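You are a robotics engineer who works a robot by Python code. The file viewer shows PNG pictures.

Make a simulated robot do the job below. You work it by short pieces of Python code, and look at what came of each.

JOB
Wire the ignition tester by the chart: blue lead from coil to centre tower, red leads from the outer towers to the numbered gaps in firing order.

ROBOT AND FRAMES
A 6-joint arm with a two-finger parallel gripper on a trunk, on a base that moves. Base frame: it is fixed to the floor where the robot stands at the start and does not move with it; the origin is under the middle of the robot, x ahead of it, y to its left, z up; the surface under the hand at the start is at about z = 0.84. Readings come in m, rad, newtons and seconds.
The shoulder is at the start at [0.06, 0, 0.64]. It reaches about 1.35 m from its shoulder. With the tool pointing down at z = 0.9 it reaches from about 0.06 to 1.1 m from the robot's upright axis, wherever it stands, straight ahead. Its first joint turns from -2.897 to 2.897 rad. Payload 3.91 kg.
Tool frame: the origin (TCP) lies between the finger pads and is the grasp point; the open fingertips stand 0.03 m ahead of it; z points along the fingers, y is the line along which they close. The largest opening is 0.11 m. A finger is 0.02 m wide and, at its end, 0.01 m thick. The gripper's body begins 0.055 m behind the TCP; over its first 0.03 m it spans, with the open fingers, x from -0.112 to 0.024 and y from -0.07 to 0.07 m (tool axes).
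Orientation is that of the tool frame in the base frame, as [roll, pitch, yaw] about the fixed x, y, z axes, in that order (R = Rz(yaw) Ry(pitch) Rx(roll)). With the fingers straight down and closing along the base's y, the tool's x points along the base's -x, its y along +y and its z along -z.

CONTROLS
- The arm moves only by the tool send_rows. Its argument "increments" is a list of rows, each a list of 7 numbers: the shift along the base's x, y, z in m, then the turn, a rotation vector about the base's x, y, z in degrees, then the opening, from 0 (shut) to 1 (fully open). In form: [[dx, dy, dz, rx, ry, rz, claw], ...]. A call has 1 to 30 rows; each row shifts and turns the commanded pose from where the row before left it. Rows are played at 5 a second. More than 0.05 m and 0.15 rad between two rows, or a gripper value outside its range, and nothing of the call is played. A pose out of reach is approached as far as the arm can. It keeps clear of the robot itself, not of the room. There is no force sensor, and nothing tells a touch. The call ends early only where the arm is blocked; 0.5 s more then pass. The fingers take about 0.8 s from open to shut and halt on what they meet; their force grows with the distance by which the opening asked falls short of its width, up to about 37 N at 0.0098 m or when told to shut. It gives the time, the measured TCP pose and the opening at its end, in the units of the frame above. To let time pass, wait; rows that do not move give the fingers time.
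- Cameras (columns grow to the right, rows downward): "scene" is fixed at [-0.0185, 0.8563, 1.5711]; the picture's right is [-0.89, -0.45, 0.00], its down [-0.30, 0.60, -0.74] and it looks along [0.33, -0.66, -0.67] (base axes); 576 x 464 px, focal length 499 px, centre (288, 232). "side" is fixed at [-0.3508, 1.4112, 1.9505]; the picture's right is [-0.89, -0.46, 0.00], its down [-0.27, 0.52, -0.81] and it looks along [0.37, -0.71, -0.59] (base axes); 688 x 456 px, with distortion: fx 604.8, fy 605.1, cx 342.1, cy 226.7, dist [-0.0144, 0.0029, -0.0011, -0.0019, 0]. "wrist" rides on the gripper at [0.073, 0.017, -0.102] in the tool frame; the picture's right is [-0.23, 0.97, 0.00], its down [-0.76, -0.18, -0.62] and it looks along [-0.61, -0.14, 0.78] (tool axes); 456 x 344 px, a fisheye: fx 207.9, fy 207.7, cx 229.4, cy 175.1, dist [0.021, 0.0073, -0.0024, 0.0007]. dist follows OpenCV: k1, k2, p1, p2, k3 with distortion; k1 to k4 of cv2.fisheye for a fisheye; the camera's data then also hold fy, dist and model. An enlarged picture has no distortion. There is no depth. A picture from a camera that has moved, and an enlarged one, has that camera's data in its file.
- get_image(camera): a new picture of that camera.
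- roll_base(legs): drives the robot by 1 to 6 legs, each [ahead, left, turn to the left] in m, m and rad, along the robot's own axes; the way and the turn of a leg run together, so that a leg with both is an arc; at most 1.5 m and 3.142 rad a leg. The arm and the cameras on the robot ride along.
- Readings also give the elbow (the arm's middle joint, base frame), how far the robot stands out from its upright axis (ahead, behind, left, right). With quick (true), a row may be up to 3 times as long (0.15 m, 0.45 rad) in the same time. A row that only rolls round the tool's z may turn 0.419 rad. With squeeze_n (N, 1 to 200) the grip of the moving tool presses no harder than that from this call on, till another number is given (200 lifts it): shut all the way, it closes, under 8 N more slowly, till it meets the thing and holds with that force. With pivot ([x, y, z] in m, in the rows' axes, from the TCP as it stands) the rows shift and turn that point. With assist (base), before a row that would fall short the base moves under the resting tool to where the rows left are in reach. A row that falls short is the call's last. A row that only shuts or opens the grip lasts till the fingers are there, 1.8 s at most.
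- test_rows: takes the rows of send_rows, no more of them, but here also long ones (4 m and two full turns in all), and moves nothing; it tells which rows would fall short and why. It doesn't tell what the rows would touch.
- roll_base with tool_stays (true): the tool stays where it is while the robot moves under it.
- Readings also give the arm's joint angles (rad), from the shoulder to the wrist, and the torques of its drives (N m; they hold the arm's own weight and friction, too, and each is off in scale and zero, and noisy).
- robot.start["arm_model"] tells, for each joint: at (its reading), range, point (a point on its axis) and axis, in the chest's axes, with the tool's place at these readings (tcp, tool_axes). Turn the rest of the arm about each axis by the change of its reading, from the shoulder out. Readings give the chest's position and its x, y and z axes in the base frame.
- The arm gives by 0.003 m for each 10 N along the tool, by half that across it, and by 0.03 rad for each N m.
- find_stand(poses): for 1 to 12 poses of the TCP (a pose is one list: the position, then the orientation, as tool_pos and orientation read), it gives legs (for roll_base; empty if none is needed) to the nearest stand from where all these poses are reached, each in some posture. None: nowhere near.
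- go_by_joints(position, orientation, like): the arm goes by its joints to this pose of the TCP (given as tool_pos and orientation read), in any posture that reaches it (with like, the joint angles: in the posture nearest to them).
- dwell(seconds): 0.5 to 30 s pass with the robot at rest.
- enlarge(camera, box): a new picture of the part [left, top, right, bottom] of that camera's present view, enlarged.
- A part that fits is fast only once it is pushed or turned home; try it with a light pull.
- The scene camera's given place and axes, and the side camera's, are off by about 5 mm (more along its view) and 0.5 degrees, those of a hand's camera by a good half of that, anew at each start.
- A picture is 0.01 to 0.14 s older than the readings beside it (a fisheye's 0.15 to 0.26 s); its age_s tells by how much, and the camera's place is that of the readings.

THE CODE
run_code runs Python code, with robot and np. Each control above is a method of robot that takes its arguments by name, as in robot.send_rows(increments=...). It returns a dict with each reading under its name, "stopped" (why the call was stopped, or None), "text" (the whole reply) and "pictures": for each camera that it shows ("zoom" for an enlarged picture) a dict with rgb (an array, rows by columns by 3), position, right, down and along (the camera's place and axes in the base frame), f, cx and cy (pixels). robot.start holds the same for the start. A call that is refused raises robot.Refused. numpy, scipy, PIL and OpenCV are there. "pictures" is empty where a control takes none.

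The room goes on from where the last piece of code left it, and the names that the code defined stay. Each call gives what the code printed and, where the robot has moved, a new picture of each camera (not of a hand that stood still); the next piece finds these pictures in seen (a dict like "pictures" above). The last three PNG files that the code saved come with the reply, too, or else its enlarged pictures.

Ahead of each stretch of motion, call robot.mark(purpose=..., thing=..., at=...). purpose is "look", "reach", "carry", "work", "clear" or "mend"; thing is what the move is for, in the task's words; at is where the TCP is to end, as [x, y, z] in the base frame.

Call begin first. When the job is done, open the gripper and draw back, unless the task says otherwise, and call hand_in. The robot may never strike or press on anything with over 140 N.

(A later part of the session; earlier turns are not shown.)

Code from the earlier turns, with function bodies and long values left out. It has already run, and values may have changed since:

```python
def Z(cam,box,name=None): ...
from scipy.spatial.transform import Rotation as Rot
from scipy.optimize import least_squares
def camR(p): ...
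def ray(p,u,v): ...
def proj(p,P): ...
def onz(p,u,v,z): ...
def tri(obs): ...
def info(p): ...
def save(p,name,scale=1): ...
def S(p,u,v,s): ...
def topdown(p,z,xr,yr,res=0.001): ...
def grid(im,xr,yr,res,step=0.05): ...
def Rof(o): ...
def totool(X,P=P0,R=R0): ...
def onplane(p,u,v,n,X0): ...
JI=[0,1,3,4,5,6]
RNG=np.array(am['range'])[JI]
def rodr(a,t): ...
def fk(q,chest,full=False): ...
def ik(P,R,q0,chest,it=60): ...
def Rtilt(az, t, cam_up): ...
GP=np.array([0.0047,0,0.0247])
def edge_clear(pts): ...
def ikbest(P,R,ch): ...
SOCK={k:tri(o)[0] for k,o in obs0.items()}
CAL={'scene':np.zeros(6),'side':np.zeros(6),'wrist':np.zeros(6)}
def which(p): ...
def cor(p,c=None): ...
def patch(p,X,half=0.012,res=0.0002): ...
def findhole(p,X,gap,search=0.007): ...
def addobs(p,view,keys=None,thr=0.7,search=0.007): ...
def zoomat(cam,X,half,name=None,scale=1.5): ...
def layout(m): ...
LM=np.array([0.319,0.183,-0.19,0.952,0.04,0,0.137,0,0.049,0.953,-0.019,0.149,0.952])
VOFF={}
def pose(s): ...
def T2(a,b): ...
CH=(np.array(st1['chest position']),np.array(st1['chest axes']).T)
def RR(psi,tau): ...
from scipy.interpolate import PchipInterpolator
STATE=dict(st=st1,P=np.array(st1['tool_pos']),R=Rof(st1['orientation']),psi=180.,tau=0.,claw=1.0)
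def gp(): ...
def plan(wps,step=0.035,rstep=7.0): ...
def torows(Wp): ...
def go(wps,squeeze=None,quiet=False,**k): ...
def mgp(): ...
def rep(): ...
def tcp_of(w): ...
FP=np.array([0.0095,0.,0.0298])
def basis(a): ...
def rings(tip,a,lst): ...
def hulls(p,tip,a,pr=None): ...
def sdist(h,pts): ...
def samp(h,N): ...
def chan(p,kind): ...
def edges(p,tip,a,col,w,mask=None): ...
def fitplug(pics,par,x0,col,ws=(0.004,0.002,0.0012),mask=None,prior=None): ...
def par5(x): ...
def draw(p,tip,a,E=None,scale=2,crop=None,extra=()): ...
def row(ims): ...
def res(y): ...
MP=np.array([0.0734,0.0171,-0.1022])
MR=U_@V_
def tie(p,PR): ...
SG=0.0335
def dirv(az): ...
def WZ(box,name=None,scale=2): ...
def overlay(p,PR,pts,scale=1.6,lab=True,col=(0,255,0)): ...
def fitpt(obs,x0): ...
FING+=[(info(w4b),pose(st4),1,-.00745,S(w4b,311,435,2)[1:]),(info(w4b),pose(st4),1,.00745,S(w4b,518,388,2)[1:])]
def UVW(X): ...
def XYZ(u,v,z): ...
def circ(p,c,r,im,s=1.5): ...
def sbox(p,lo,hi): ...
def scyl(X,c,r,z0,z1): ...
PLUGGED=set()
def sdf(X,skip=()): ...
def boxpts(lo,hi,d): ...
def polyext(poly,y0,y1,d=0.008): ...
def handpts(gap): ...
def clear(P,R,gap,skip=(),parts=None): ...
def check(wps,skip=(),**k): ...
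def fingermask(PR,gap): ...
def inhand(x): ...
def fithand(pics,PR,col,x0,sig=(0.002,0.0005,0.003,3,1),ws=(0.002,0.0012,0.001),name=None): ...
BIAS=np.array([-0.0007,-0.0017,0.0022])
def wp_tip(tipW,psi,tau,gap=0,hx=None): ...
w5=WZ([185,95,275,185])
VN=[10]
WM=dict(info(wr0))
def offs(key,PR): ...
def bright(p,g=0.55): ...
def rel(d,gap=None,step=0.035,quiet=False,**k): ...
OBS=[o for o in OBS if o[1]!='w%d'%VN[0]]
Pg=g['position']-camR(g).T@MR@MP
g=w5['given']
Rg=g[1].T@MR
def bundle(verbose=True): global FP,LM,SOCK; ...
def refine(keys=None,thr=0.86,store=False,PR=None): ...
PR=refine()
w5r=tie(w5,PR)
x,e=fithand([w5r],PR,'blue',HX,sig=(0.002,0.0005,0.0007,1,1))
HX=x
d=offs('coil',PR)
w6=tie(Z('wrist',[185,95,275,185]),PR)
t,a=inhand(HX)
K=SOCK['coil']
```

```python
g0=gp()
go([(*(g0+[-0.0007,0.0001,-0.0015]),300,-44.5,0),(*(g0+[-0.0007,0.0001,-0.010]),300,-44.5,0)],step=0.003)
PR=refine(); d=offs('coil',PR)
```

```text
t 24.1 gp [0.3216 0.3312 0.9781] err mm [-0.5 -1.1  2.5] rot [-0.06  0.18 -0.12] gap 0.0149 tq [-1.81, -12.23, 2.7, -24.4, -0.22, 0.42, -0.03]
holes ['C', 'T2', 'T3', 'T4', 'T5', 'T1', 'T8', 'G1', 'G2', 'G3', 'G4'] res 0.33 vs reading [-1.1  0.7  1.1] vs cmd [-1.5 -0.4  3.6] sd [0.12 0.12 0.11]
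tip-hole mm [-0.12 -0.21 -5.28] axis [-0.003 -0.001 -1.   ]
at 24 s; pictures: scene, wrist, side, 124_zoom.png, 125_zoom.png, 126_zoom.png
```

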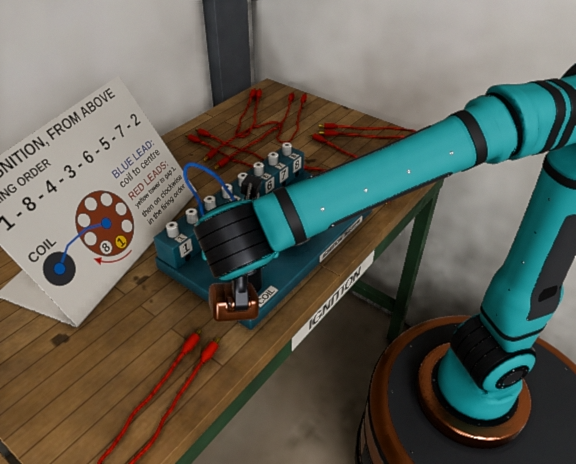

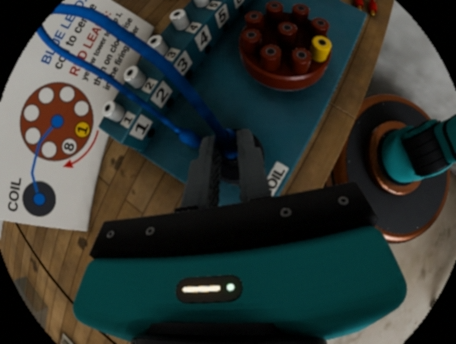

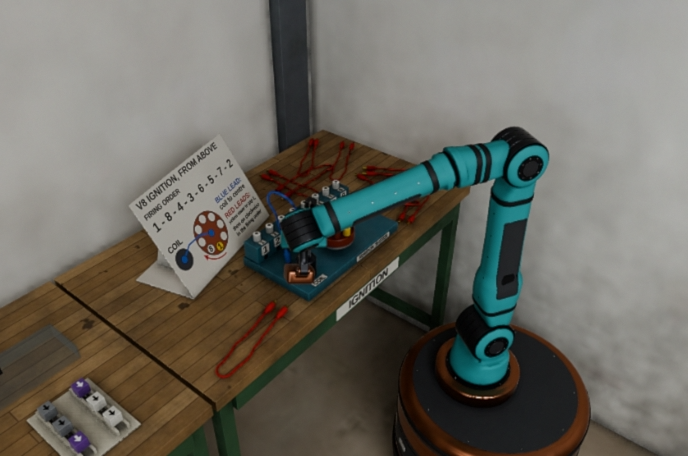

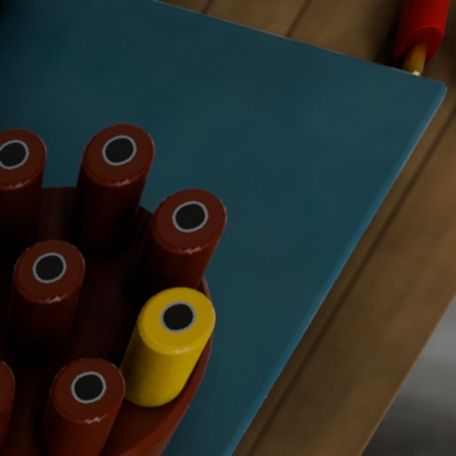

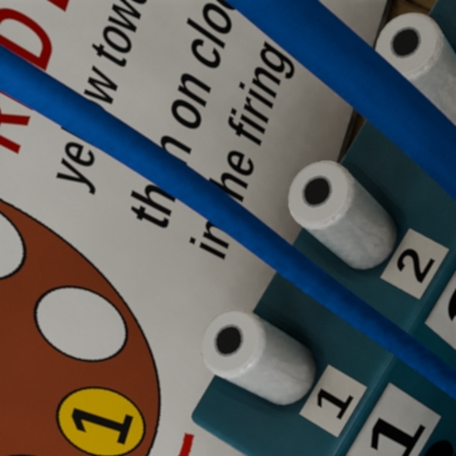

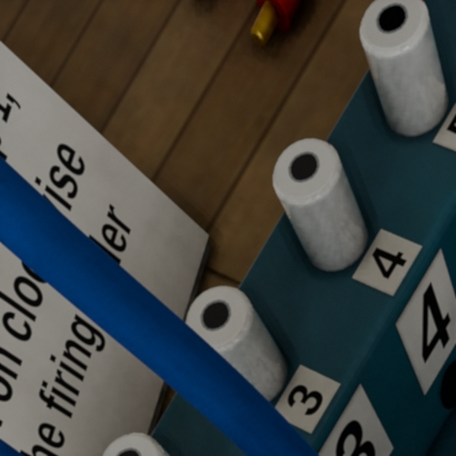

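```python
def look(key,col,name='a.png',fit=True):
    global HX
    PR=refine(); w=tie(Z('wrist',[185,95,275,185]),PR)
    if fit:
        x,e=fithand([w],PR,col,HX,sig=(0.002,0.0005,0.002,1.5,1)); print('in hand',(x[:3]*1000).round(2),(x[3:]-1000).round(1),'e %.2f'%e)
    d=offs(key,PR); t,a=inhand(HX)
    if name: save(draw(bright(w),PR[0]+PR[1]@t,PR[1]@a,extra=[(SOCK[key]-[0,0,.0012],0.0105),(SOCK[key],0.0046)],crop=300),name)
    return PR,d
PR,d=look('coil','blue')
rel([0,0,-0.0095],step=0.003)
PR,d=look('coil','blue','b.png')
```

```text
holes ['C', 'T2', 'T3', 'T4', 'T5', 'T1', 'T8', 'G1', 'G2', 'G3', 'G4'] res 0.33 vs reading [-1.1  0.7  1.1] vs cmd [-1.5 -0.4  3.6] sd [0.12 0.12 0.11]
in hand [-0.38 -0.02  0.35] [44.5 -0. ] e 0.03
tip-hole mm [-0.12 -0.21 -5.28] axis [-0.003 -0.001 -1.   ]
t 25.1 gp [0.3222 0.3323 0.9698] err mm [ 0.1 -0.   3.7] rot [-0.06 -0.16 -0.06] gap 0.0149 tq [-1.82, -11.06, 2.65, -18.0, 1.06, 0.77, -0.07]
holes ['T3', 'T1', 'G1', 'G2', 'G3'] res 0.28 vs reading [-1.8 -0.3  3. ] vs cmd [-1.6 -0.3  6.8] sd [0.15 0.17 0.18]
in hand [-0.39 -0.02  0.34] [44.6 -0. ] e 0.03
tip-hole mm [ -0.03  -0.12 -11.58] axis [ 0.002 -0.001 -1.   ]
at 25 s; pictures: scene, wrist, side, a.png, b.png
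```

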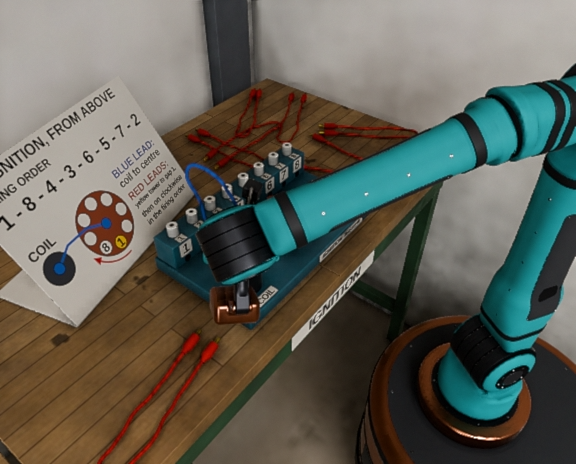

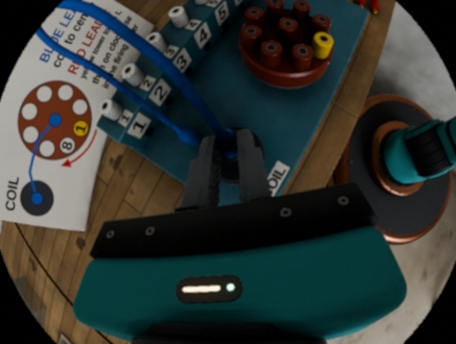

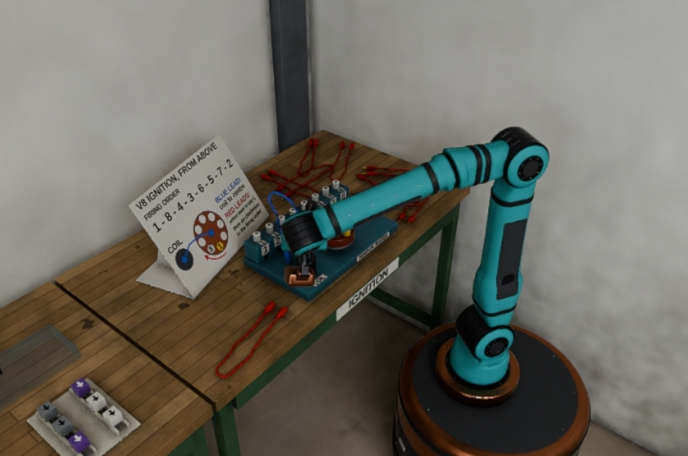

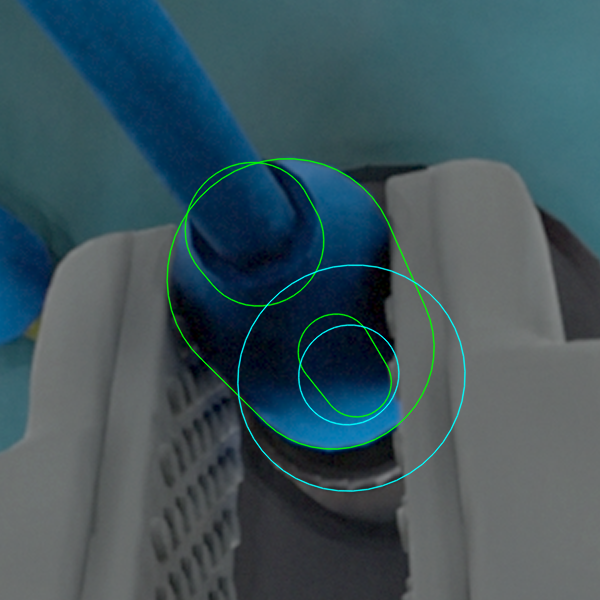

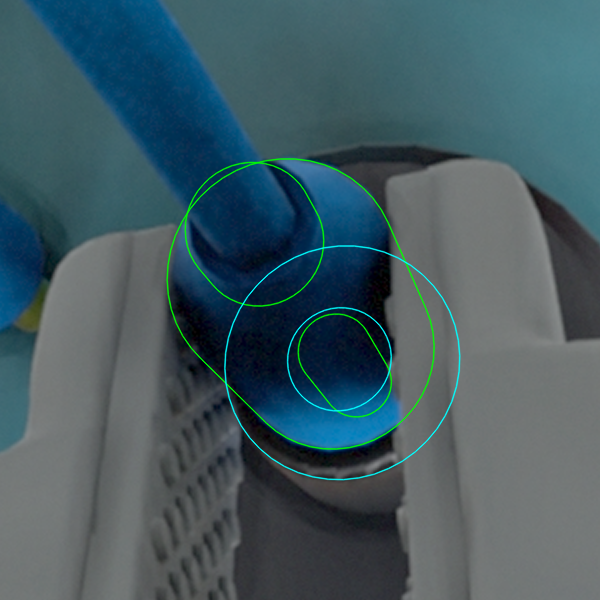

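```python
rel([0,0,-0.005],step=0.002)
PR,d=look('coil','blue','b.png')
```

```text
t 25.9 gp [0.322  0.3325 0.9697] err mm [0.  0.2 8.7] rot [-0.5  -0.55  0.24] gap 0.0149 tq [-1.53, -5.72, 2.43, -8.27, 3.48, -0.12, 0.09]
holes ['C', 'T2', 'T3', 'T4', 'T1', 'T8', 'G1', 'G2', 'G3'] res 0.26 vs reading [-2.  -0.5  0.5] vs cmd [-1.9 -0.2  9.1] sd [0.12 0.13 0.12]
in hand [-0.37 -0.02  0.37] [44.5 -0.1] e 0.04
tip-hole mm [ -0.15  -0.29 -14.22] axis [ 0.008 -0.008 -1.   ]
at 26 s; pictures: scene, wrist, side, b.png
```

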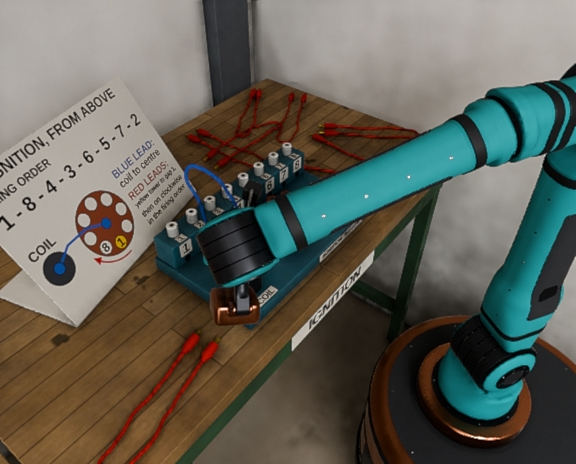

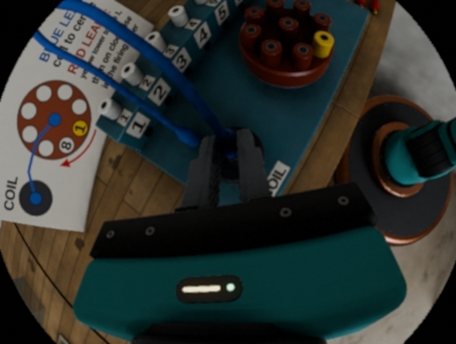

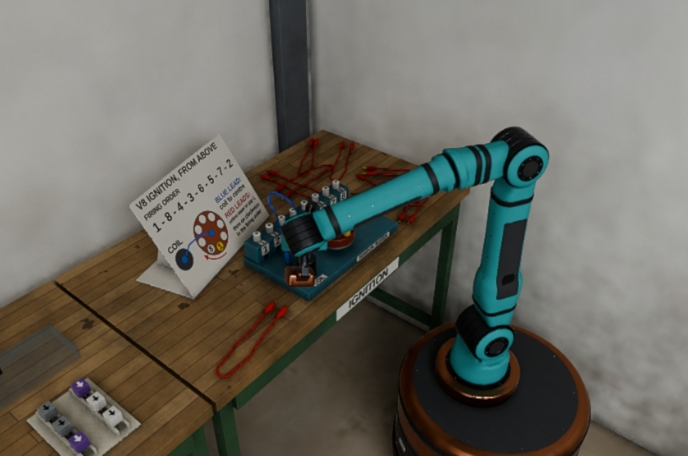

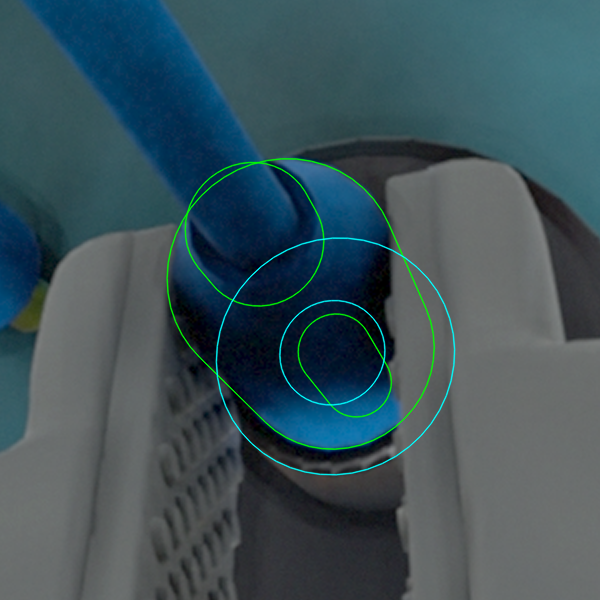

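```python
rel([0,0,0.0092],step=0.005)
PR,d=look('coil','blue','b.png')
```

```text
t 26.7 gp [0.3223 0.3323 0.9698] err mm [ 0.3  0.  -0.5] rot [-0.02  0.11  0.08] gap 0.0149 tq [-0.11, -14.74, 2.01, -26.44, -1.18, 1.39, 0.08]
holes ['C', 'T2', 'T3', 'T4', 'T1', 'T8', 'G1', 'G2'] res 0.92 vs reading [-2.  -0.6  0.7] vs cmd [-1.7 -0.5  0.2] sd [0.13 0.13 0.17]
in hand [-0.37 -0.03  0.32] [44.6  0. ] e 0.04
tip-hole mm [ -0.28  -0.26 -13.94] axis [-0.004  0.002 -1.   ]
at 27 s; pictures: scene, wrist, side, b.png
```

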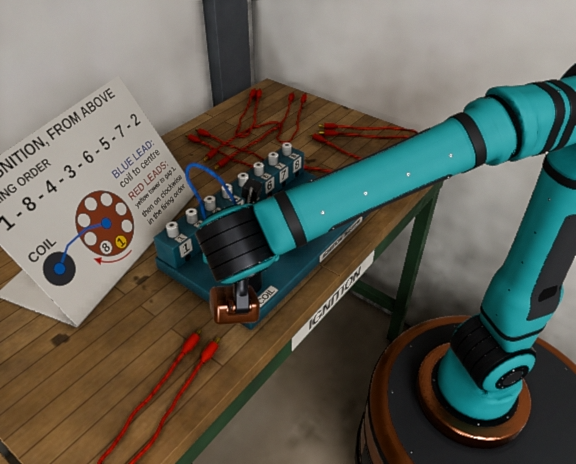

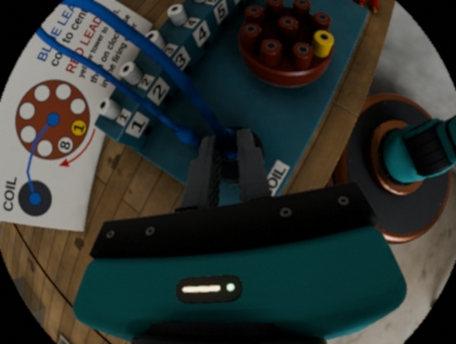

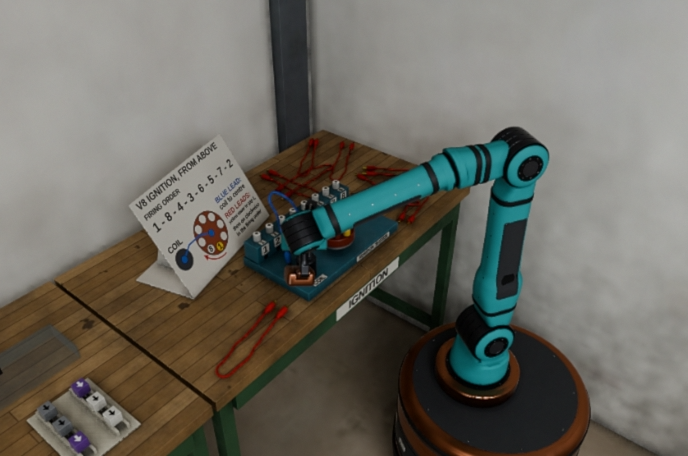

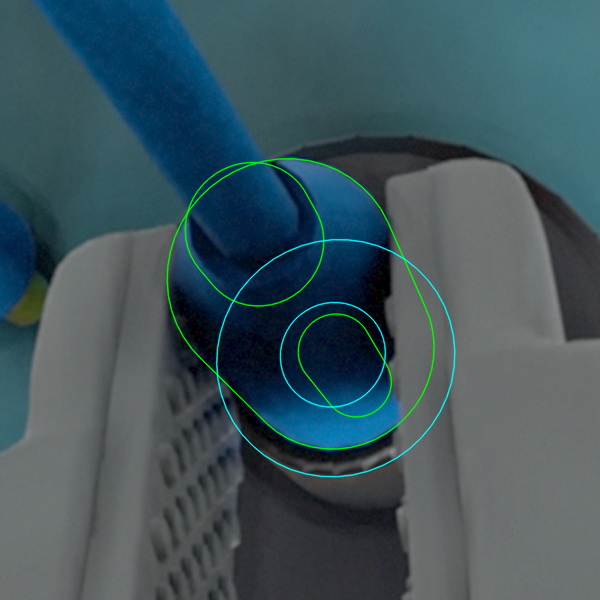

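```python
rel([0,0,0.0015],step=0.005)
PR,d=look('coil','blue',None)
w7=tie(Z('wrist',[140,90,230,180]),PR); save(w7,'a.png',2)
s7=zoomat('side',K+[0.04,0,-0.03],50,'b.png')
```

```text
t 27.3 gp [0.3224 0.3321 0.97  ] err mm [ 0.4 -0.2 -1.8] rot [0.25 0.22 0.06] gap 0.0149 tq [-0.56, -18.13, 2.94, -30.3, -2.17, 2.11, -0.07]
holes ['C', 'T2', 'T3', 'T4', 'T1', 'T8', 'G1', 'G2'] res 0.15 vs reading [-1.9 -0.2  0.6] vs cmd [-1.5 -0.5 -1.2] sd [0.12 0.13 0.16]
in hand [-0.37 -0.04  0.29] [44.6  0. ] e 0.04
tip-hole mm [ -0.1   -0.07 -13.9 ] axis [-0.004  0.005 -1.   ]
at 27 s; pictures: scene, wrist, side, a.png, b.png
```

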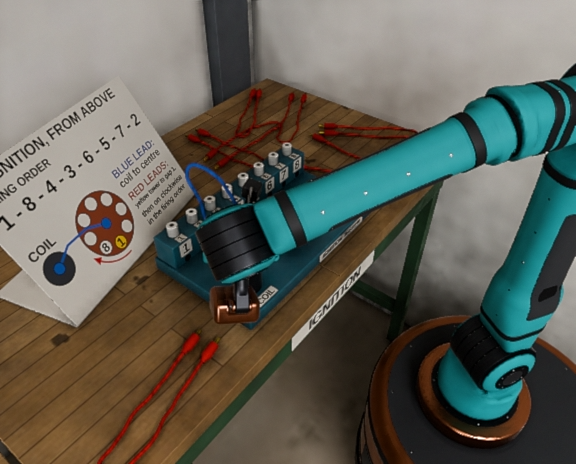

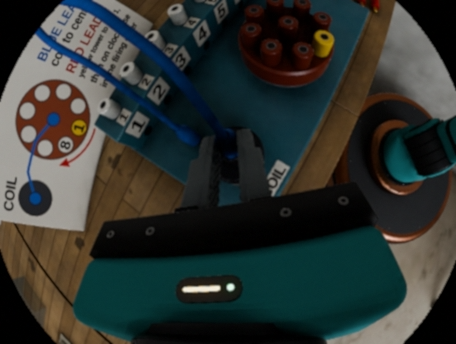

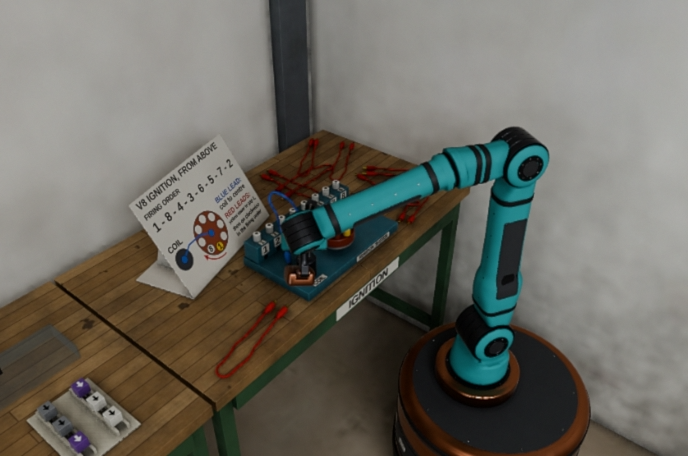

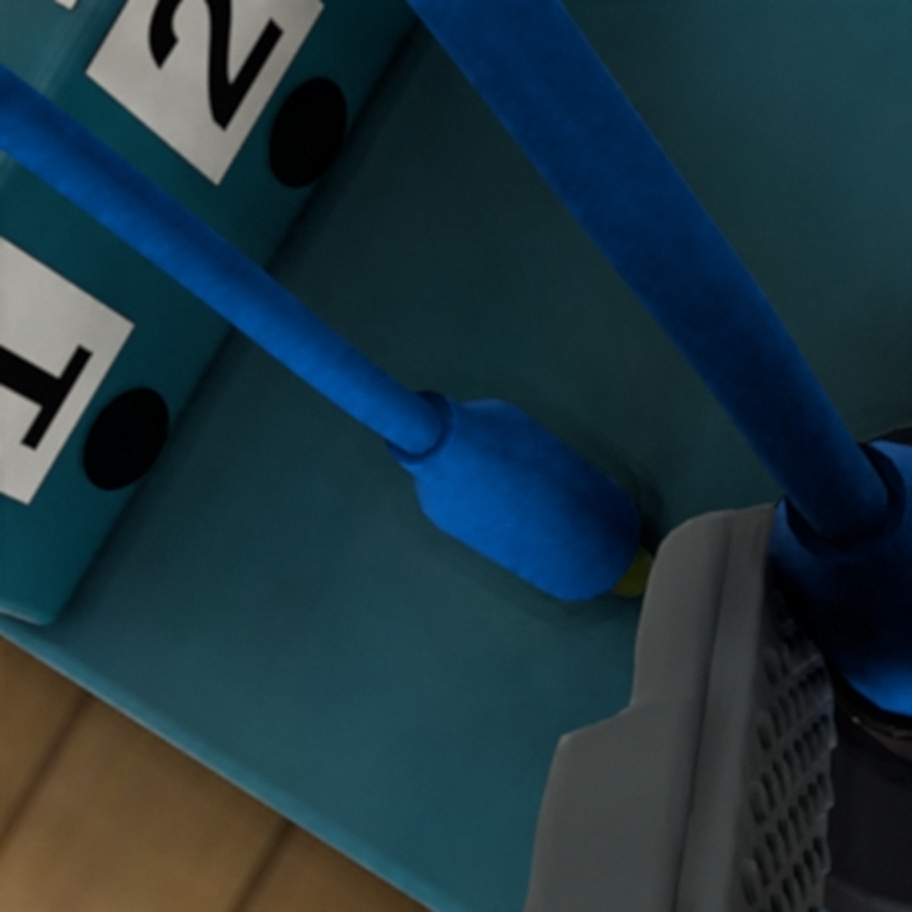

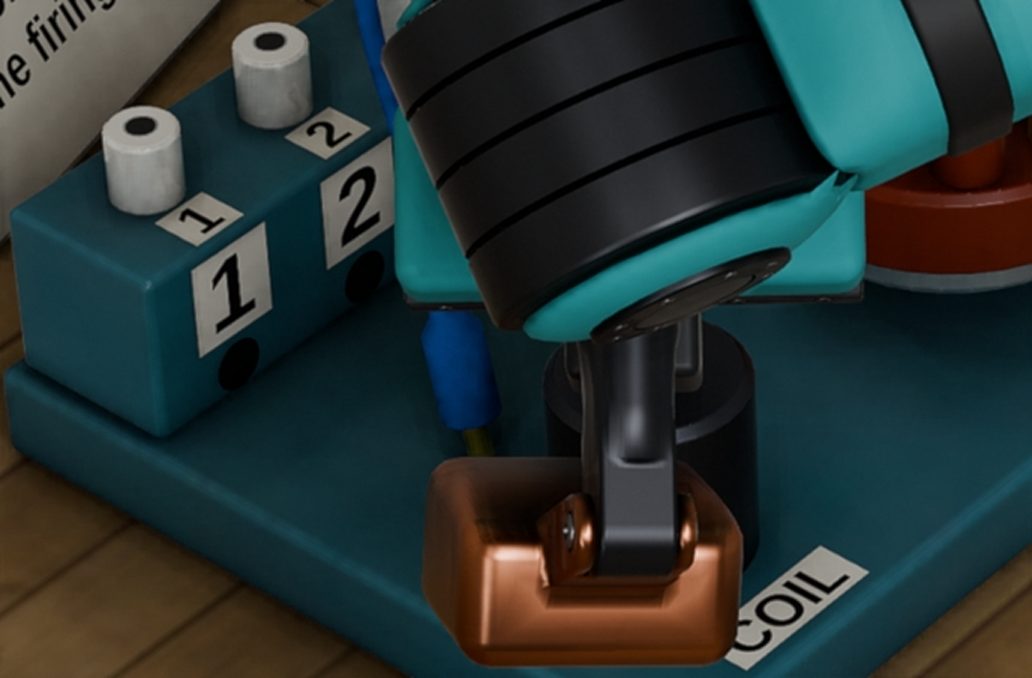

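```python
def guess(oa,ob):
    """oa: observations of pin tip, ob: of neck end"""
    t=tri([(cor(o[0]),)+o[1:] for o in oa]); n=tri([(cor(o[0]),)+o[1:] for o in ob]); a=t[0]-n[0]; print('len',np.linalg.norm(a).round(4),np.round(t[1],4),np.round(n[1],4)); return t[0],a/np.linalg.norm(a)
def fitfree(pics,tip,a,col,name='a.png',ws=(0.004,0.002,0.0012),mask=None,prior=None,crop=230):
    e1,e2=basis(a)
    def par(x):
        b=a+e1*np.radians(x[3]-1000)+e2*np.radians(x[4]-1000); b=b/np.linalg.norm(b); return x[:3],b
    x,e,E=fitplug(pics,par,np.r_[tip,1000,1000],col,ws=ws,mask=mask,prior=(lambda x:prior(*par(x))) if prior else None); t,b=par(x)
    print('tip',t,'uvz',UVW(t)[0],'az %.1f el %.1f e %.2f'%(np.degrees(np.arctan2(b[1],b[0])),np.degrees(np.arcsin(b[2])),e))
    if name: save(row([draw(bright(p,0.75),t,b,Ei,2,crop) for p,Ei in zip(pics,E)]),name)
    return t,b
t,a=guess([S(w7,640,585,2),S(s7,483,452,1.5)],[S(w7,412,425,2),S(s7,448,305,1.5)])
tipB,axB=fitfree([w7,s7],t,a,'blue')
PLUGGED.add('coil')
def grasp_pose(tip,a,alpha,roll,sg=SG,deep=0.0):
    """hand on the side 'roll' (deg; azimuth-like angle about the plug), alpha between fingers and plug"""
    h=dirv(roll); h=h-a*(h@a); h/=np.linalg.norm(h); al=np.radians(alpha)
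    z=a*np.cos(al)-h*np.sin(al); x=-(a*np.sin(al)+h*np.cos(al)); R=np.stack([x,np.cross(z,x),z],1)
    return tip-a*sg-h*deep-R@GP,R
qn=np.array(STATE['st']['joint angles'])[JI]
for al in (35,40,45):
    for roll in (80,95,110,125,140):
        P,R=grasp_pose(tipB,axB,al,roll); q,e=ik(P,R,qn,CH); print(al,roll,clear(P,R,0.032)[:3],q.round(2))
```

```text
len 0.0466 [0.0005 0.0005] [0.0017 0.0017]
tip [0.3786 0.3263 0.8711] uvz [0.0383 0.1549 0.8711] az 173.9 el -79.1 e 0.07
35 80 [(0.0101, 'finger', 'coilbody'), (0.0187, 'rail', 'G1'), (0.0387, 'copper', 'row')] [-0.57  0.2   1.69 -0.34  1.81 -0.87]
35 95 [(0.0072, 'finger', 'coilbody'), (0.0127, 'rail', 'pcoil'), (0.0344, 'body', 'pcoil')] [-0.6   0.15  1.74 -0.41  1.7  -1.07]
35 110 [(-0.0012, 'rail', 'pcoil'), (0.0009, 'finger', 'coilbody'), (0.023, 'body', 'pcoil')] [-0.62  0.09  1.8  -0.46  1.57 -1.27]
35 125 [(-0.0025, 'finger', 'coilbody'), (-0.0016, 'rail', 'pcoil'), (0.013, 'body', 'pcoil')] [-0.63  0.03  1.85 -0.49  1.43 -1.47]
35 140 [(-0.0065, 'rail', 'pcoil'), (0.0003, 'finger', 'coilbody'), (0.0056, 'body', 'pcoil')] [-0.63 -0.02  1.91 -0.49  1.28 -1.69]
40 80 [(0.01, 'finger', 'coilbody'), (0.0196, 'rail', 'G1'), (0.038, 'copper', 'table')] [-0.59  0.21  1.69 -0.4   1.85 -0.86]
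40 95 [(0.007, 'finger', 'coilbody'), (0.0181, 'rail', 'pcoil'), (0.0373, 'body', 'pcoil')] [-0.63  0.16  1.75 -0.48  1.73 -1.05]
40 110 [(0.0004, 'finger', 'coilbody'), (0.0006, 'rail', 'pcoil'), (0.0238, 'body', 'pcoil')] [-0.65  0.1   1.81 -0.53  1.59 -1.24]
40 125 [(-0.0035, 'finger', 'coilbody'), (-0.0035, 'rail', 'pcoil'), (0.0131, 'body', 'pcoil')] [-0.66  0.04  1.87 -0.57  1.43 -1.43]
40 140 [(-0.0051, 'rail', 'pcoil'), (-0.0018, 'finger', 'coilbody'), (0.0054, 'body', 'pcoil')] [-0.66 -0.03  1.93 -0.58  1.27 -1.63]
45 80 [(0.0098, 'finger', 'coilbody'), (0.021, 'rail', 'row'), (0.0286, 'copper', 'table')] [-0.61  0.23  1.69 -0.45  1.9  -0.86]
45 95 [(0.0069, 'finger', 'coilbody'), (0.022, 'rail', 'pcoil'), (0.0341, 'copper', 'table')] [-0.65  0.18  1.75 -0.54  1.77 -1.04]
45 110 [(-0.0, 'finger', 'coilbody'), (0.0034, 'rail', 'pcoil'), (0.0257, 'body', 'pcoil')] [-0.67  0.11  1.82 -0.61  1.61 -1.21]
45 125 [(-0.0045, 'finger', 'coilbody'), (-0.0032, 'rail', 'pcoil'), (0.0144, 'body', 'pcoil')] [-0.69  0.04  1.89 -0.65  1.45 -1.38]
45 140 [(-0.0077, 'rail', 'pcoil'), (-0.0045, 'finger', 'coilbody'), (0.0061, 'body', 'pcoil')] [-0.68 -0.03  1.96 -0.67  1.26 -1.57]
at 27 s; pictures: a.png
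```

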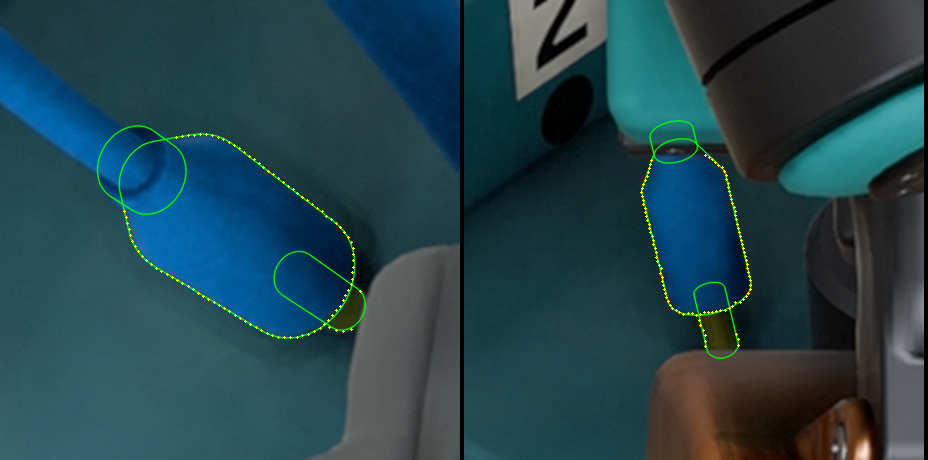

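```python
# general-orientation planner: waypoints are (grip point, R, gap)
from scipy.spatial.transform import Slerp
def Wt(G,psi,tau,gap): return (np.array(G,float),RR(psi,tau),gap)
def plan(wps,step=0.035,rstep=7.0):
    Ws=[(gp(),STATE['R'],STATE['claw']*0.11)]+[w if len(w)==3 else Wt(w[:3],*w[3:]) for w in wps]
    qs=[Rot.from_matrix(w[1]).as_quat() for w in Ws]
    for i in range(1,len(qs)):
        if qs[i]@qs[i-1]<0: qs[i]=-qs[i]
    W=np.array([np.r_[w[0],q,w[2]] for w,q in zip(Ws,qs)])
    def cost(D,eps):
        q=D[:,3:7]/np.linalg.norm(D[:,3:7],axis=1)[:,None]; ang=np.degrees(4*np.arcsin(np.clip(np.linalg.norm(np.diff(q,axis=0),axis=1)/2,0,1)))
        return np.maximum.reduce([np.linalg.norm(np.diff(D[:,:3],axis=0),axis=1)/step,ang/rstep,np.full(len(ang),eps)])
    s=np.r_[0,np.cumsum(cost(W,1e-3))]; f=PchipInterpolator(s,W); ss=np.linspace(0,s[-1],600); L=np.r_[0,np.cumsum(cost(f(ss),1e-7))]
    n=max(1,int(np.ceil(L[-1]-1e-3))); D=f(np.interp(np.linspace(0,L[-1],n+1)[1:],L,ss))
    return [(d[:3],Rot.from_quat(d[3:7]).as_matrix(),d[7]) for d in D]
def torows(Wp):
    P,R=STATE['P'],STATE['R']; rows=[];poses=[]
    for G,R2,g in Wp:
        P2=G-R2@GP; rows.append([float(a) for a in np.r_[P2-P,np.degrees(Rot.from_matrix(R2@R.T).as_rotvec()),np.clip(g/0.11,0,1)]]); P,R=P2,R2; poses.append((P,R))
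    return rows,poses
def check(wps,skip=(),**k):
    Wp=plan(wps,**k); rows,poses=torows(Wp); q=np.array(STATE['st']['joint angles'])[JI]; Q=[];ec=9;worst={}
    for i,((P,R),w) in enumerate(zip(poses,Wp)):
        q,e=ik(P,R,q,CH); Q.append(q); ec=min(ec,edge_clear(fk(q,CH,True)[2]))
        for d,a,o in clear(P+BIAS,R,max(w[2],0.015),skip):
            if a not in worst or d<worst[a][0]: worst[a]=(d,o,i)
    Q=np.array(Q); print('rows',len(rows),'qmin',Q.min(0).round(2),'qmax',Q.max(0).round(2),'dq',np.abs(np.diff(Q,axis=0)).max().round(2) if len(Q)>1 else 0,'LIMIT!' if ((Q<RNG[:,0]+.02)|(Q>RNG[:,1]-.02)).any() else 'ok','edge %.3f'%ec,'maxrow %.3f'%np.linalg.norm(np.array(rows)[:,:3],axis=1).max())
    print('  ',{a:w for a,w in worst.items() if w[0]<0.04})
def go(wps,squeeze=None,quiet=False,**k):
    Wp=plan(wps,**k); rows,poses=torows(Wp); n=len(rows); nch=int(np.ceil(n/30)); i=0
    for c in range(nch):
        j=int(round(n*(c+1)/nch)); kw={} if squeeze is None else {'squeeze_n':squeeze}
        s=robot.send_rows(increments=rows[i:j],**kw); i=j
        STATE.update(st=s,P=poses[j-1][0],R=poses[j-1][1],claw=rows[j-1][6])
        if s['stopped']: print('STOPPED',s['stopped'],s['text']); raise RuntimeError('stopped')
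    if not quiet: rep()
    return s
def rel(d,gap=None,**k): return go([(gp()+np.array(d),STATE['R'],STATE['claw']*0.11 if gap is None else gap)],**k)
def tcpw(w):
    w=w if len(w)==3 else Wt(w[:3],*w[3:]); return [round(float(a),4) for a in w[0]-w[1]@GP]
def gwp(tip,a,alpha,roll,gap,back=0.0,up=0.0,**k):
    P,R=grasp_pose(tip,a,alpha,roll,**k); h=dirv(roll); h=h-a*(h@a); h/=np.linalg.norm(h)
    return (P+R@GP-BIAS+h*back+np.array([0,0,up]),R,gap)
BIAS=np.array([-0.0012,-0.0008,0.0015])
C=SOCK['C']
for al in (38,):
    for lean in (40,50,60,70):
        R=RR(lean+180,-al); P=C+[0,0,0.0195]-R@GP; q,e=ik(P,R,qn,CH); print(al,lean,clear(P,R,0.015,skip=['C'])[:3],q.round(2))
g0=gp(); hl=dirv(120)
w=[(g0+hl*0.022+[0,0,0.004],STATE['R'],0.032),(g0+hl*0.035+dirv(20)*0.03+[0,0,-0.012],RR(288,-42),0.034),gwp(tipB,axB,38,88,0.034,back=0.032,up=0.012),gwp(tipB,axB,38,88,0.034,back=0.02)]
check(w,step=0.015,skip=['coil'])
print(clear(STATE['P']+BIAS,STATE['R'],0.03))
```

```text
38 40 [(0.0136, 'finger', 'T5'), (0.0225, 'copper', 'G3'), (0.0525, 'rail', 'pcoil')] [-0.34  0.01  1.8  -0.24  1.95 -0.38]
38 50 [(0.0127, 'finger', 'T5'), (0.0316, 'copper', 'row'), (0.0502, 'body', 'pcoil')] [-0.37 -0.01  1.81 -0.32  1.92 -0.52]
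38 60 [(0.0126, 'finger', 'T2'), (0.0371, 'copper', 'row'), (0.0549, 'body', 'pcoil')] [-0.41 -0.03  1.84 -0.39  1.87 -0.65]
38 70 [(0.013, 'copper', 'pcoil'), (0.0132, 'finger', 'T2'), (0.062, 'body', 'pcoil')] [-0.45 -0.06  1.87 -0.46  1.81 -0.78]
rows 11 qmin [-0.85 -0.06  1.66 -0.73  1.59 -1.17] qmax [-0.63  0.21  1.9  -0.4   1.82 -0.95] dq 0.06 ok edge 0.186 maxrow 0.015
   {'finger': (0.0108, 'coilbody', 10)}
[(0.0063, 'finger', 'pcoil'), (0.0633, 'rail', 'pcoil'), (0.0765, 'copper', 'coilbody'), (0.0882, 'body', 'pcoil'), (0.115, 'cam', 'pcoil'), (0.155, 'wrist', 'pcoil')]
at 27 s; pictures: none, as the robot has not moved
```

```python
robot.mark(purpose='clear',thing='blue lead',at=tcpw(w[0]))
rel([0,0,-0.002],gap=0.03,quiet=True)
robot.mark(purpose='reach',thing='blue lead',at=tcpw(gwp(tipB,axB,38,88,0.034)))
go(w,step=0.018)
def snap(X,wh=50,sh=45,cam='scene',PR=None):
    PR=PR or pose(STATE['st']); uv=proj(cor(tie(WM,PR)),X)[0]
    w=tie(Z('wrist',[int(max(0,uv[0]-wh)),int(max(0,uv[1]-wh)),int(min(456,uv[0]+wh)),int(min(344,uv[1]+wh))]),PR)
    return w,zoomat(cam,X,sh)
PR=refine()
wa,sa=snap(tipB-axB*0.025,PR=PR)
save(row([draw(bright(wa,.75),tipB,axB),draw(bright(sa,.75),tipB,axB)]),'a.png')
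```

```text
t 30.3 gp [0.3849 0.3441 0.9048] err mm [-1.9 -2.3  1.9] rot [ 0.07 -0.08 -0.17] gap 0.0331 tq [-1.54, -24.92, 2.83, -25.49, -0.64, 1.26, -0.06]
holes ['G1', 'G2', 'G3'] res 0.35 vs reading [-0.8  4.1  1.5] vs cmd [-2.7  1.8  3.5] sd [0.23 0.09 0.31]
at 30 s; pictures: scene, wrist, side
```

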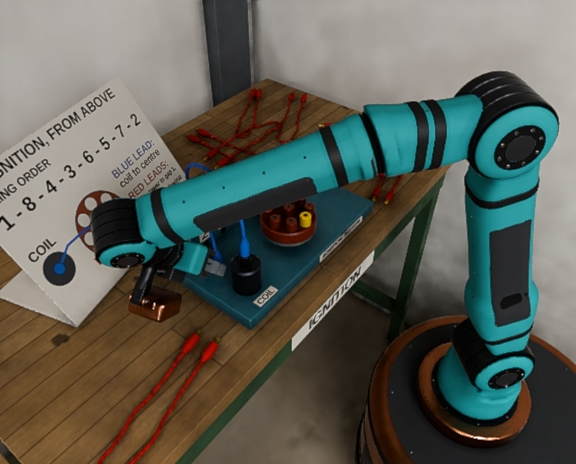

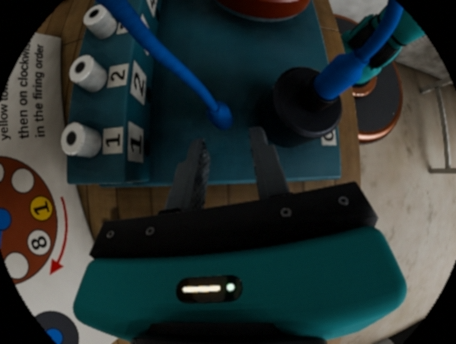

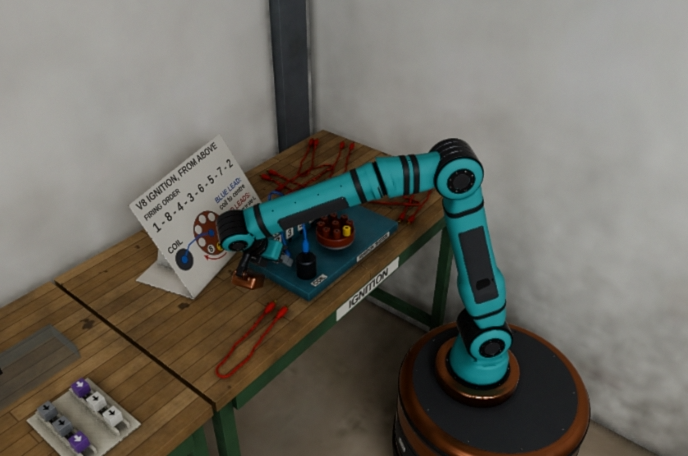

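```python
PR=refine()
wa,sa=snap(tipB-axB*0.025,PR=PR)
t2,a2=fitfree([wa,sa],tipB,axB,'blue',name='b.png',mask=fingermask(PR,0.033))
print(PR[1].T@(t2-a2*SG-PR[0])-GP, PR[1].T@a2)
```

```text
holes ['G1', 'G2', 'G3'] res 0.35 vs reading [-0.8  4.1  1.5] vs cmd [-2.7  1.8  3.5] sd [0.23 0.09 0.31]
tip [0.3789 0.3258 0.8701] uvz [0.0387 0.1546 0.8701] az 174.8 el -79.3 e 0.04
[ 0.0165 -0.0024  0.0161] [-0.6123 -0.002   0.7906]
at 30 s; pictures: b.png
```

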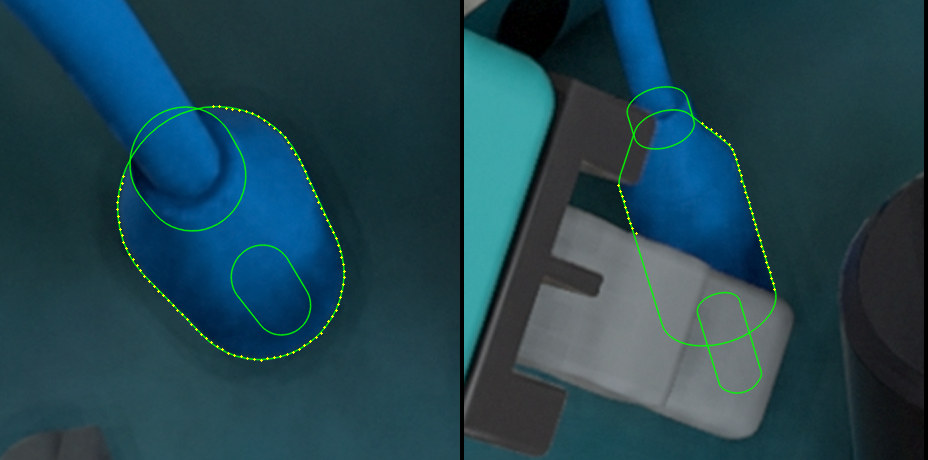

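```python
dG=(t2-a2*SG)-(PR[0]+PR[1]@GP); print(dG)
rel(dG,gap=0.031,step=0.012,quiet=True); rel([0,0,0],gap=0.0)
PR=refine()
wa=tie(Z('wrist',[185,95,275,185]),PR); sa=zoomat('scene',t2-a2*0.025,45)
HX,e=fithand([wa,sa],PR,'blue',[0,0,0,1038,1000],name='a.png'); print(HX,e)
```

```text
[ 0.001  -0.0229 -0.0033]
t 31.9 gp [0.3869 0.322  0.8994] err mm [-0.9 -1.4 -0.1] rot [-0.07  0.18 -0.26] gap 0.0149 tq [-1.86, -24.76, 2.58, -25.76, -0.63, 1.34, -0.06]
holes ['G1', 'G2'] res 0.05 vs reading [-1.8 -0.1  0.1] vs cmd [-2.7 -1.5 -0.1] sd [0.21 0.08 0.26]
[  -0.0029    0.       -0.0047 1037.6791 1000.3918] 0.06613695270531471
at 32 s; pictures: scene, wrist, side, a.png
```

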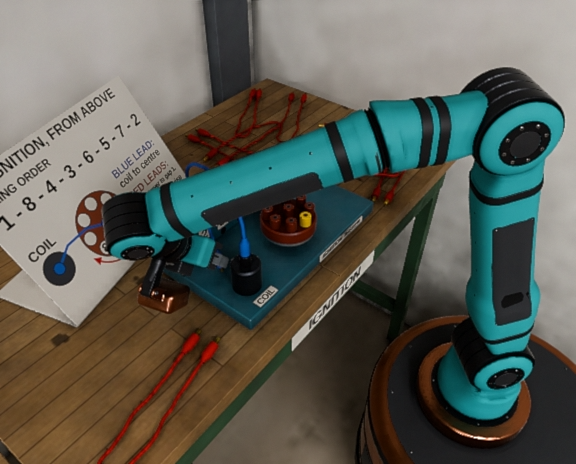

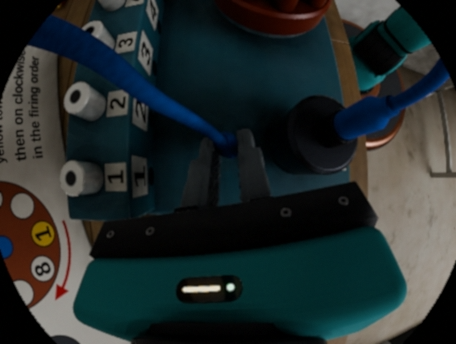

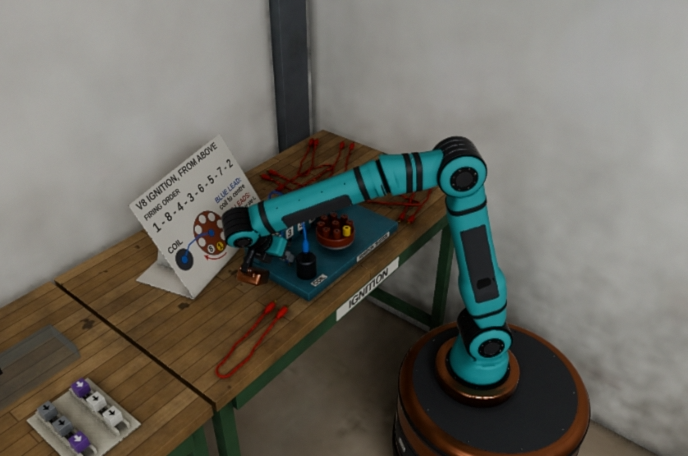

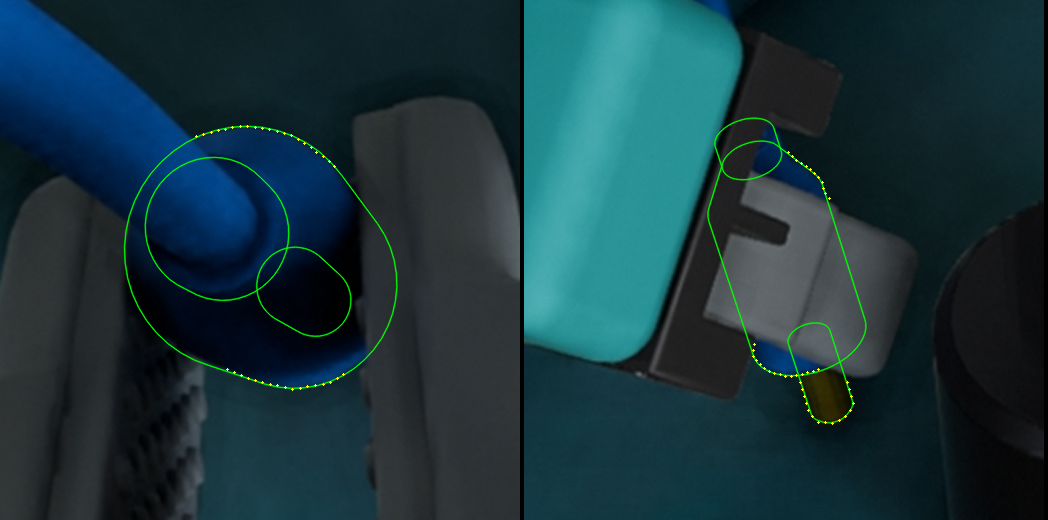

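```python
OBS=[o for o in OBS if o[1] not in ('w13',)]
def ease(Wp):
    """slow the last step and rest a moment, so that the pictures are those of the hand at rest"""
    A=Wp[-2] if len(Wp)>1 else (gp(),STATE['R'],STATE['claw']*0.11); B=Wp[-1]; rv=Rot.from_matrix(B[1]@A[1].T).as_rotvec()
    big=np.linalg.norm(B[0]-A[0])>0.006 or np.linalg.norm(rv)>0.02
    fs=(0.65,0.92,1,1,1) if big else (1,1,1)
    return Wp[:-1]+[(A[0]+f*(B[0]-A[0]),Rot.from_rotvec(rv*f).as_matrix()@A[1],A[2]+f*(B[2]-A[2])) for f in fs]
def go(wps,squeeze=None,quiet=False,settle=True,**k):
    Wp=plan(wps,**k)
    if settle: Wp=ease(Wp)
    rows,poses=torows(Wp); n=len(rows); nch=int(np.ceil(n/30)); i=0
    for c in range(nch):
        j=int(round(n*(c+1)/nch)); kw={} if squeeze is None else {'squeeze_n':squeeze}
        s=robot.send_rows(increments=rows[i:j],**kw); i=j
        STATE.update(st=s,P=poses[j-1][0],R=poses[j-1][1],claw=rows[j-1][6])
        if s['stopped']: print('STOPPED',s['stopped'],s['text']); raise RuntimeError('stopped')
    if not quiet: rep()
    return s
def iwp(key,lean,h,gap=0.0,off=(0,0,0)):
    """waypoint with the held plug upright, its tip h over the socket, hand leaning toward 'lean'"""
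    t,a=inhand(HX); R=RR(lean+180,-(HX[3]-1000)); X=SOCK[key] if isinstance(key,str) else np.array(key)
    return (X+np.array(off)+[0,0,h]-R@(t-GP)-BIAS,R,gap)
BIAS=np.array([-0.0015,-0.0008,0.001])
g0=gp()
w=[(g0+[0.002,-0.004,0.03],STATE['R'],0),iwp(XYZ(0.05,0.10,0.951),70,0.018),iwp('C',55,0.016,off=(0.008,0.012,0)),iwp('C',55,0.006)]
check(w,step=0.022)
robot.mark(purpose='carry',thing='blue lead',at=tcpw(iwp('C',55,-0.014)))
go(w,step=0.022)
PR,d=look('C','blue')
```

```text
rows 11 qmin [-0.59 -0.02  1.63 -0.44  1.8  -1.  ] qmax [-0.39  0.18  1.8  -0.35  1.94 -0.59] dq 0.09 ok edge 0.190 maxrow 0.021
   {'finger': (0.0203, 'coilbody', 0), 'rail': (0.0285, 'pcoil', 0)}
t 35.0 gp [0.312  0.1767 0.9865] err mm [ 0.3 -2.9  2.1] rot [-0.07  0.14 -0.19] gap 0.0148 tq [-2.07, -16.41, 2.66, -26.49, -0.5, 1.36, 0.02]
holes ['T1', 'T2', 'T4', 'T6', 'T7', 'T8', 'G5', 'G6', 'G7', 'G8'] res 0.24 vs reading [-1.7  1.5 -0. ] vs cmd [-1.5 -1.4  2.1] sd [0.02 0.02 0.08]
in hand [-3.04 -0.02 -4.73] [37.7  0. ] e 0.05
tip-hole mm [-0.08 -0.65  7.09] axis [-0.01   0.001 -1.   ]
at 35 s; pictures: scene, wrist, side, a.png
```

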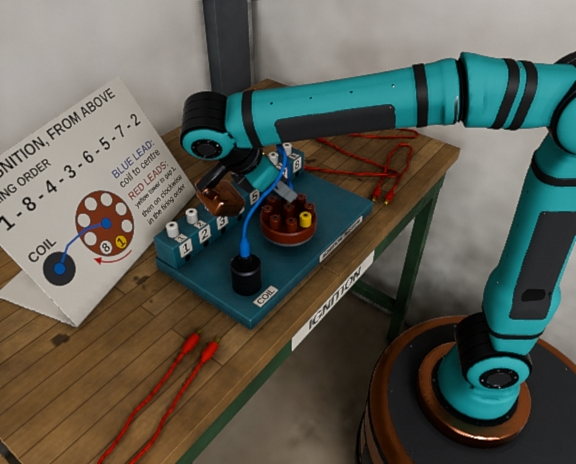

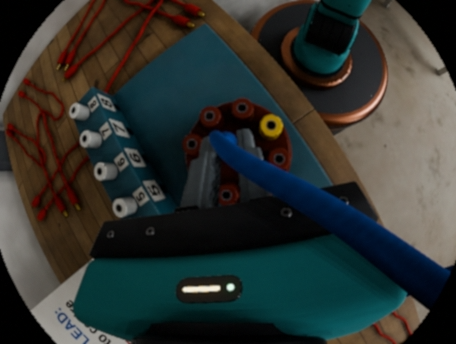

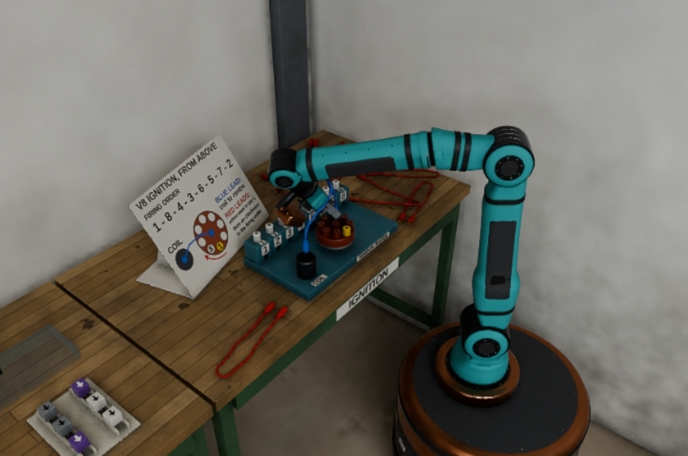

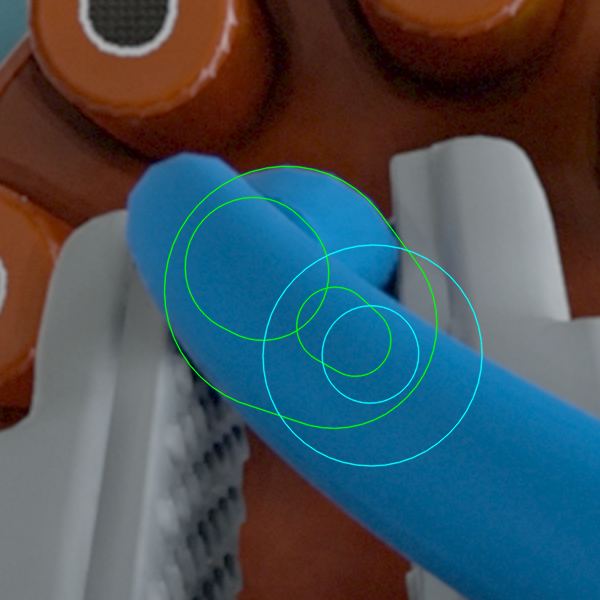

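```python
PRh=PR; t,a=inhand(HX)
sc=zoomat('scene',SOCK['C']+[0,0,0.012],40); save(draw(bright(sc,.8),PR[0]+PR[1]@t,PR[1]@a,extra=[(SOCK['C'],0.0046)],crop=200),'b.png')
def feed(key,d,thing):
    robot.mark(purpose='work',thing=thing,at=tcpw((gp()-d-[0,0,0.014],STATE['R'],0)))
    g0=gp(); c=g0-d
    go([(c+[0,0,0.002],STATE['R'],0),(c+[0,0,-0.006],STATE['R'],0)],step=0.004)
    return offs(key,refine())
def press(key,d,over=0.0052):
    rel([0,0,-(d[2]+0.0142)-over],step=0.004)
    return offs(key,refine())
def pulltest(key,up):
    rel([0,0,up],step=0.006)
    return offs(key,refine())
d=feed('C',d,'blue lead')
if d[2]<-0.003:
    d=press('C',d)
```

```text
t 36.3 gp [0.3102 0.1795 0.9744] err mm [-1.6 -0.7  3.2] rot [-0.29  0.12 -0.14] gap 0.0148 tq [-1.93, -15.08, 2.76, -23.36, 0.07, 1.01, -0.1]
holes ['T1', 'T4', 'T6', 'T7', 'T8', 'G5', 'G6', 'G7', 'G8'] res 0.23 vs reading [-0.1 -0.7  0.1] vs cmd [-1.7 -1.4  3.2] sd [0.02 0.03 0.1 ]
tip-hole mm [-0.2  -0.08 -4.87] axis [-0.009 -0.001 -1.   ]
t 37.6 gp [0.3107 0.1798 0.9649] err mm [-1.2 -0.4  8.2] rot [-0.4   0.37 -0.13] gap 0.0148 tq [-1.1, -8.79, 2.07, -17.28, 0.38, -1.9, -0.11]
holes ['T1', 'T6', 'T7', 'T8', 'G5', 'G6', 'G7', 'G8'] res 0.26 vs reading [-0.4 -0.8 -0.4] vs cmd [-1.5 -1.3  7.8] sd [0.02 0.03 0.1 ]
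tip-hole mm [ -0.19  -0.03 -14.89] axis [-0.014 -0.003 -1.   ]
at 38 s; pictures: scene, wrist, side, b.png
```

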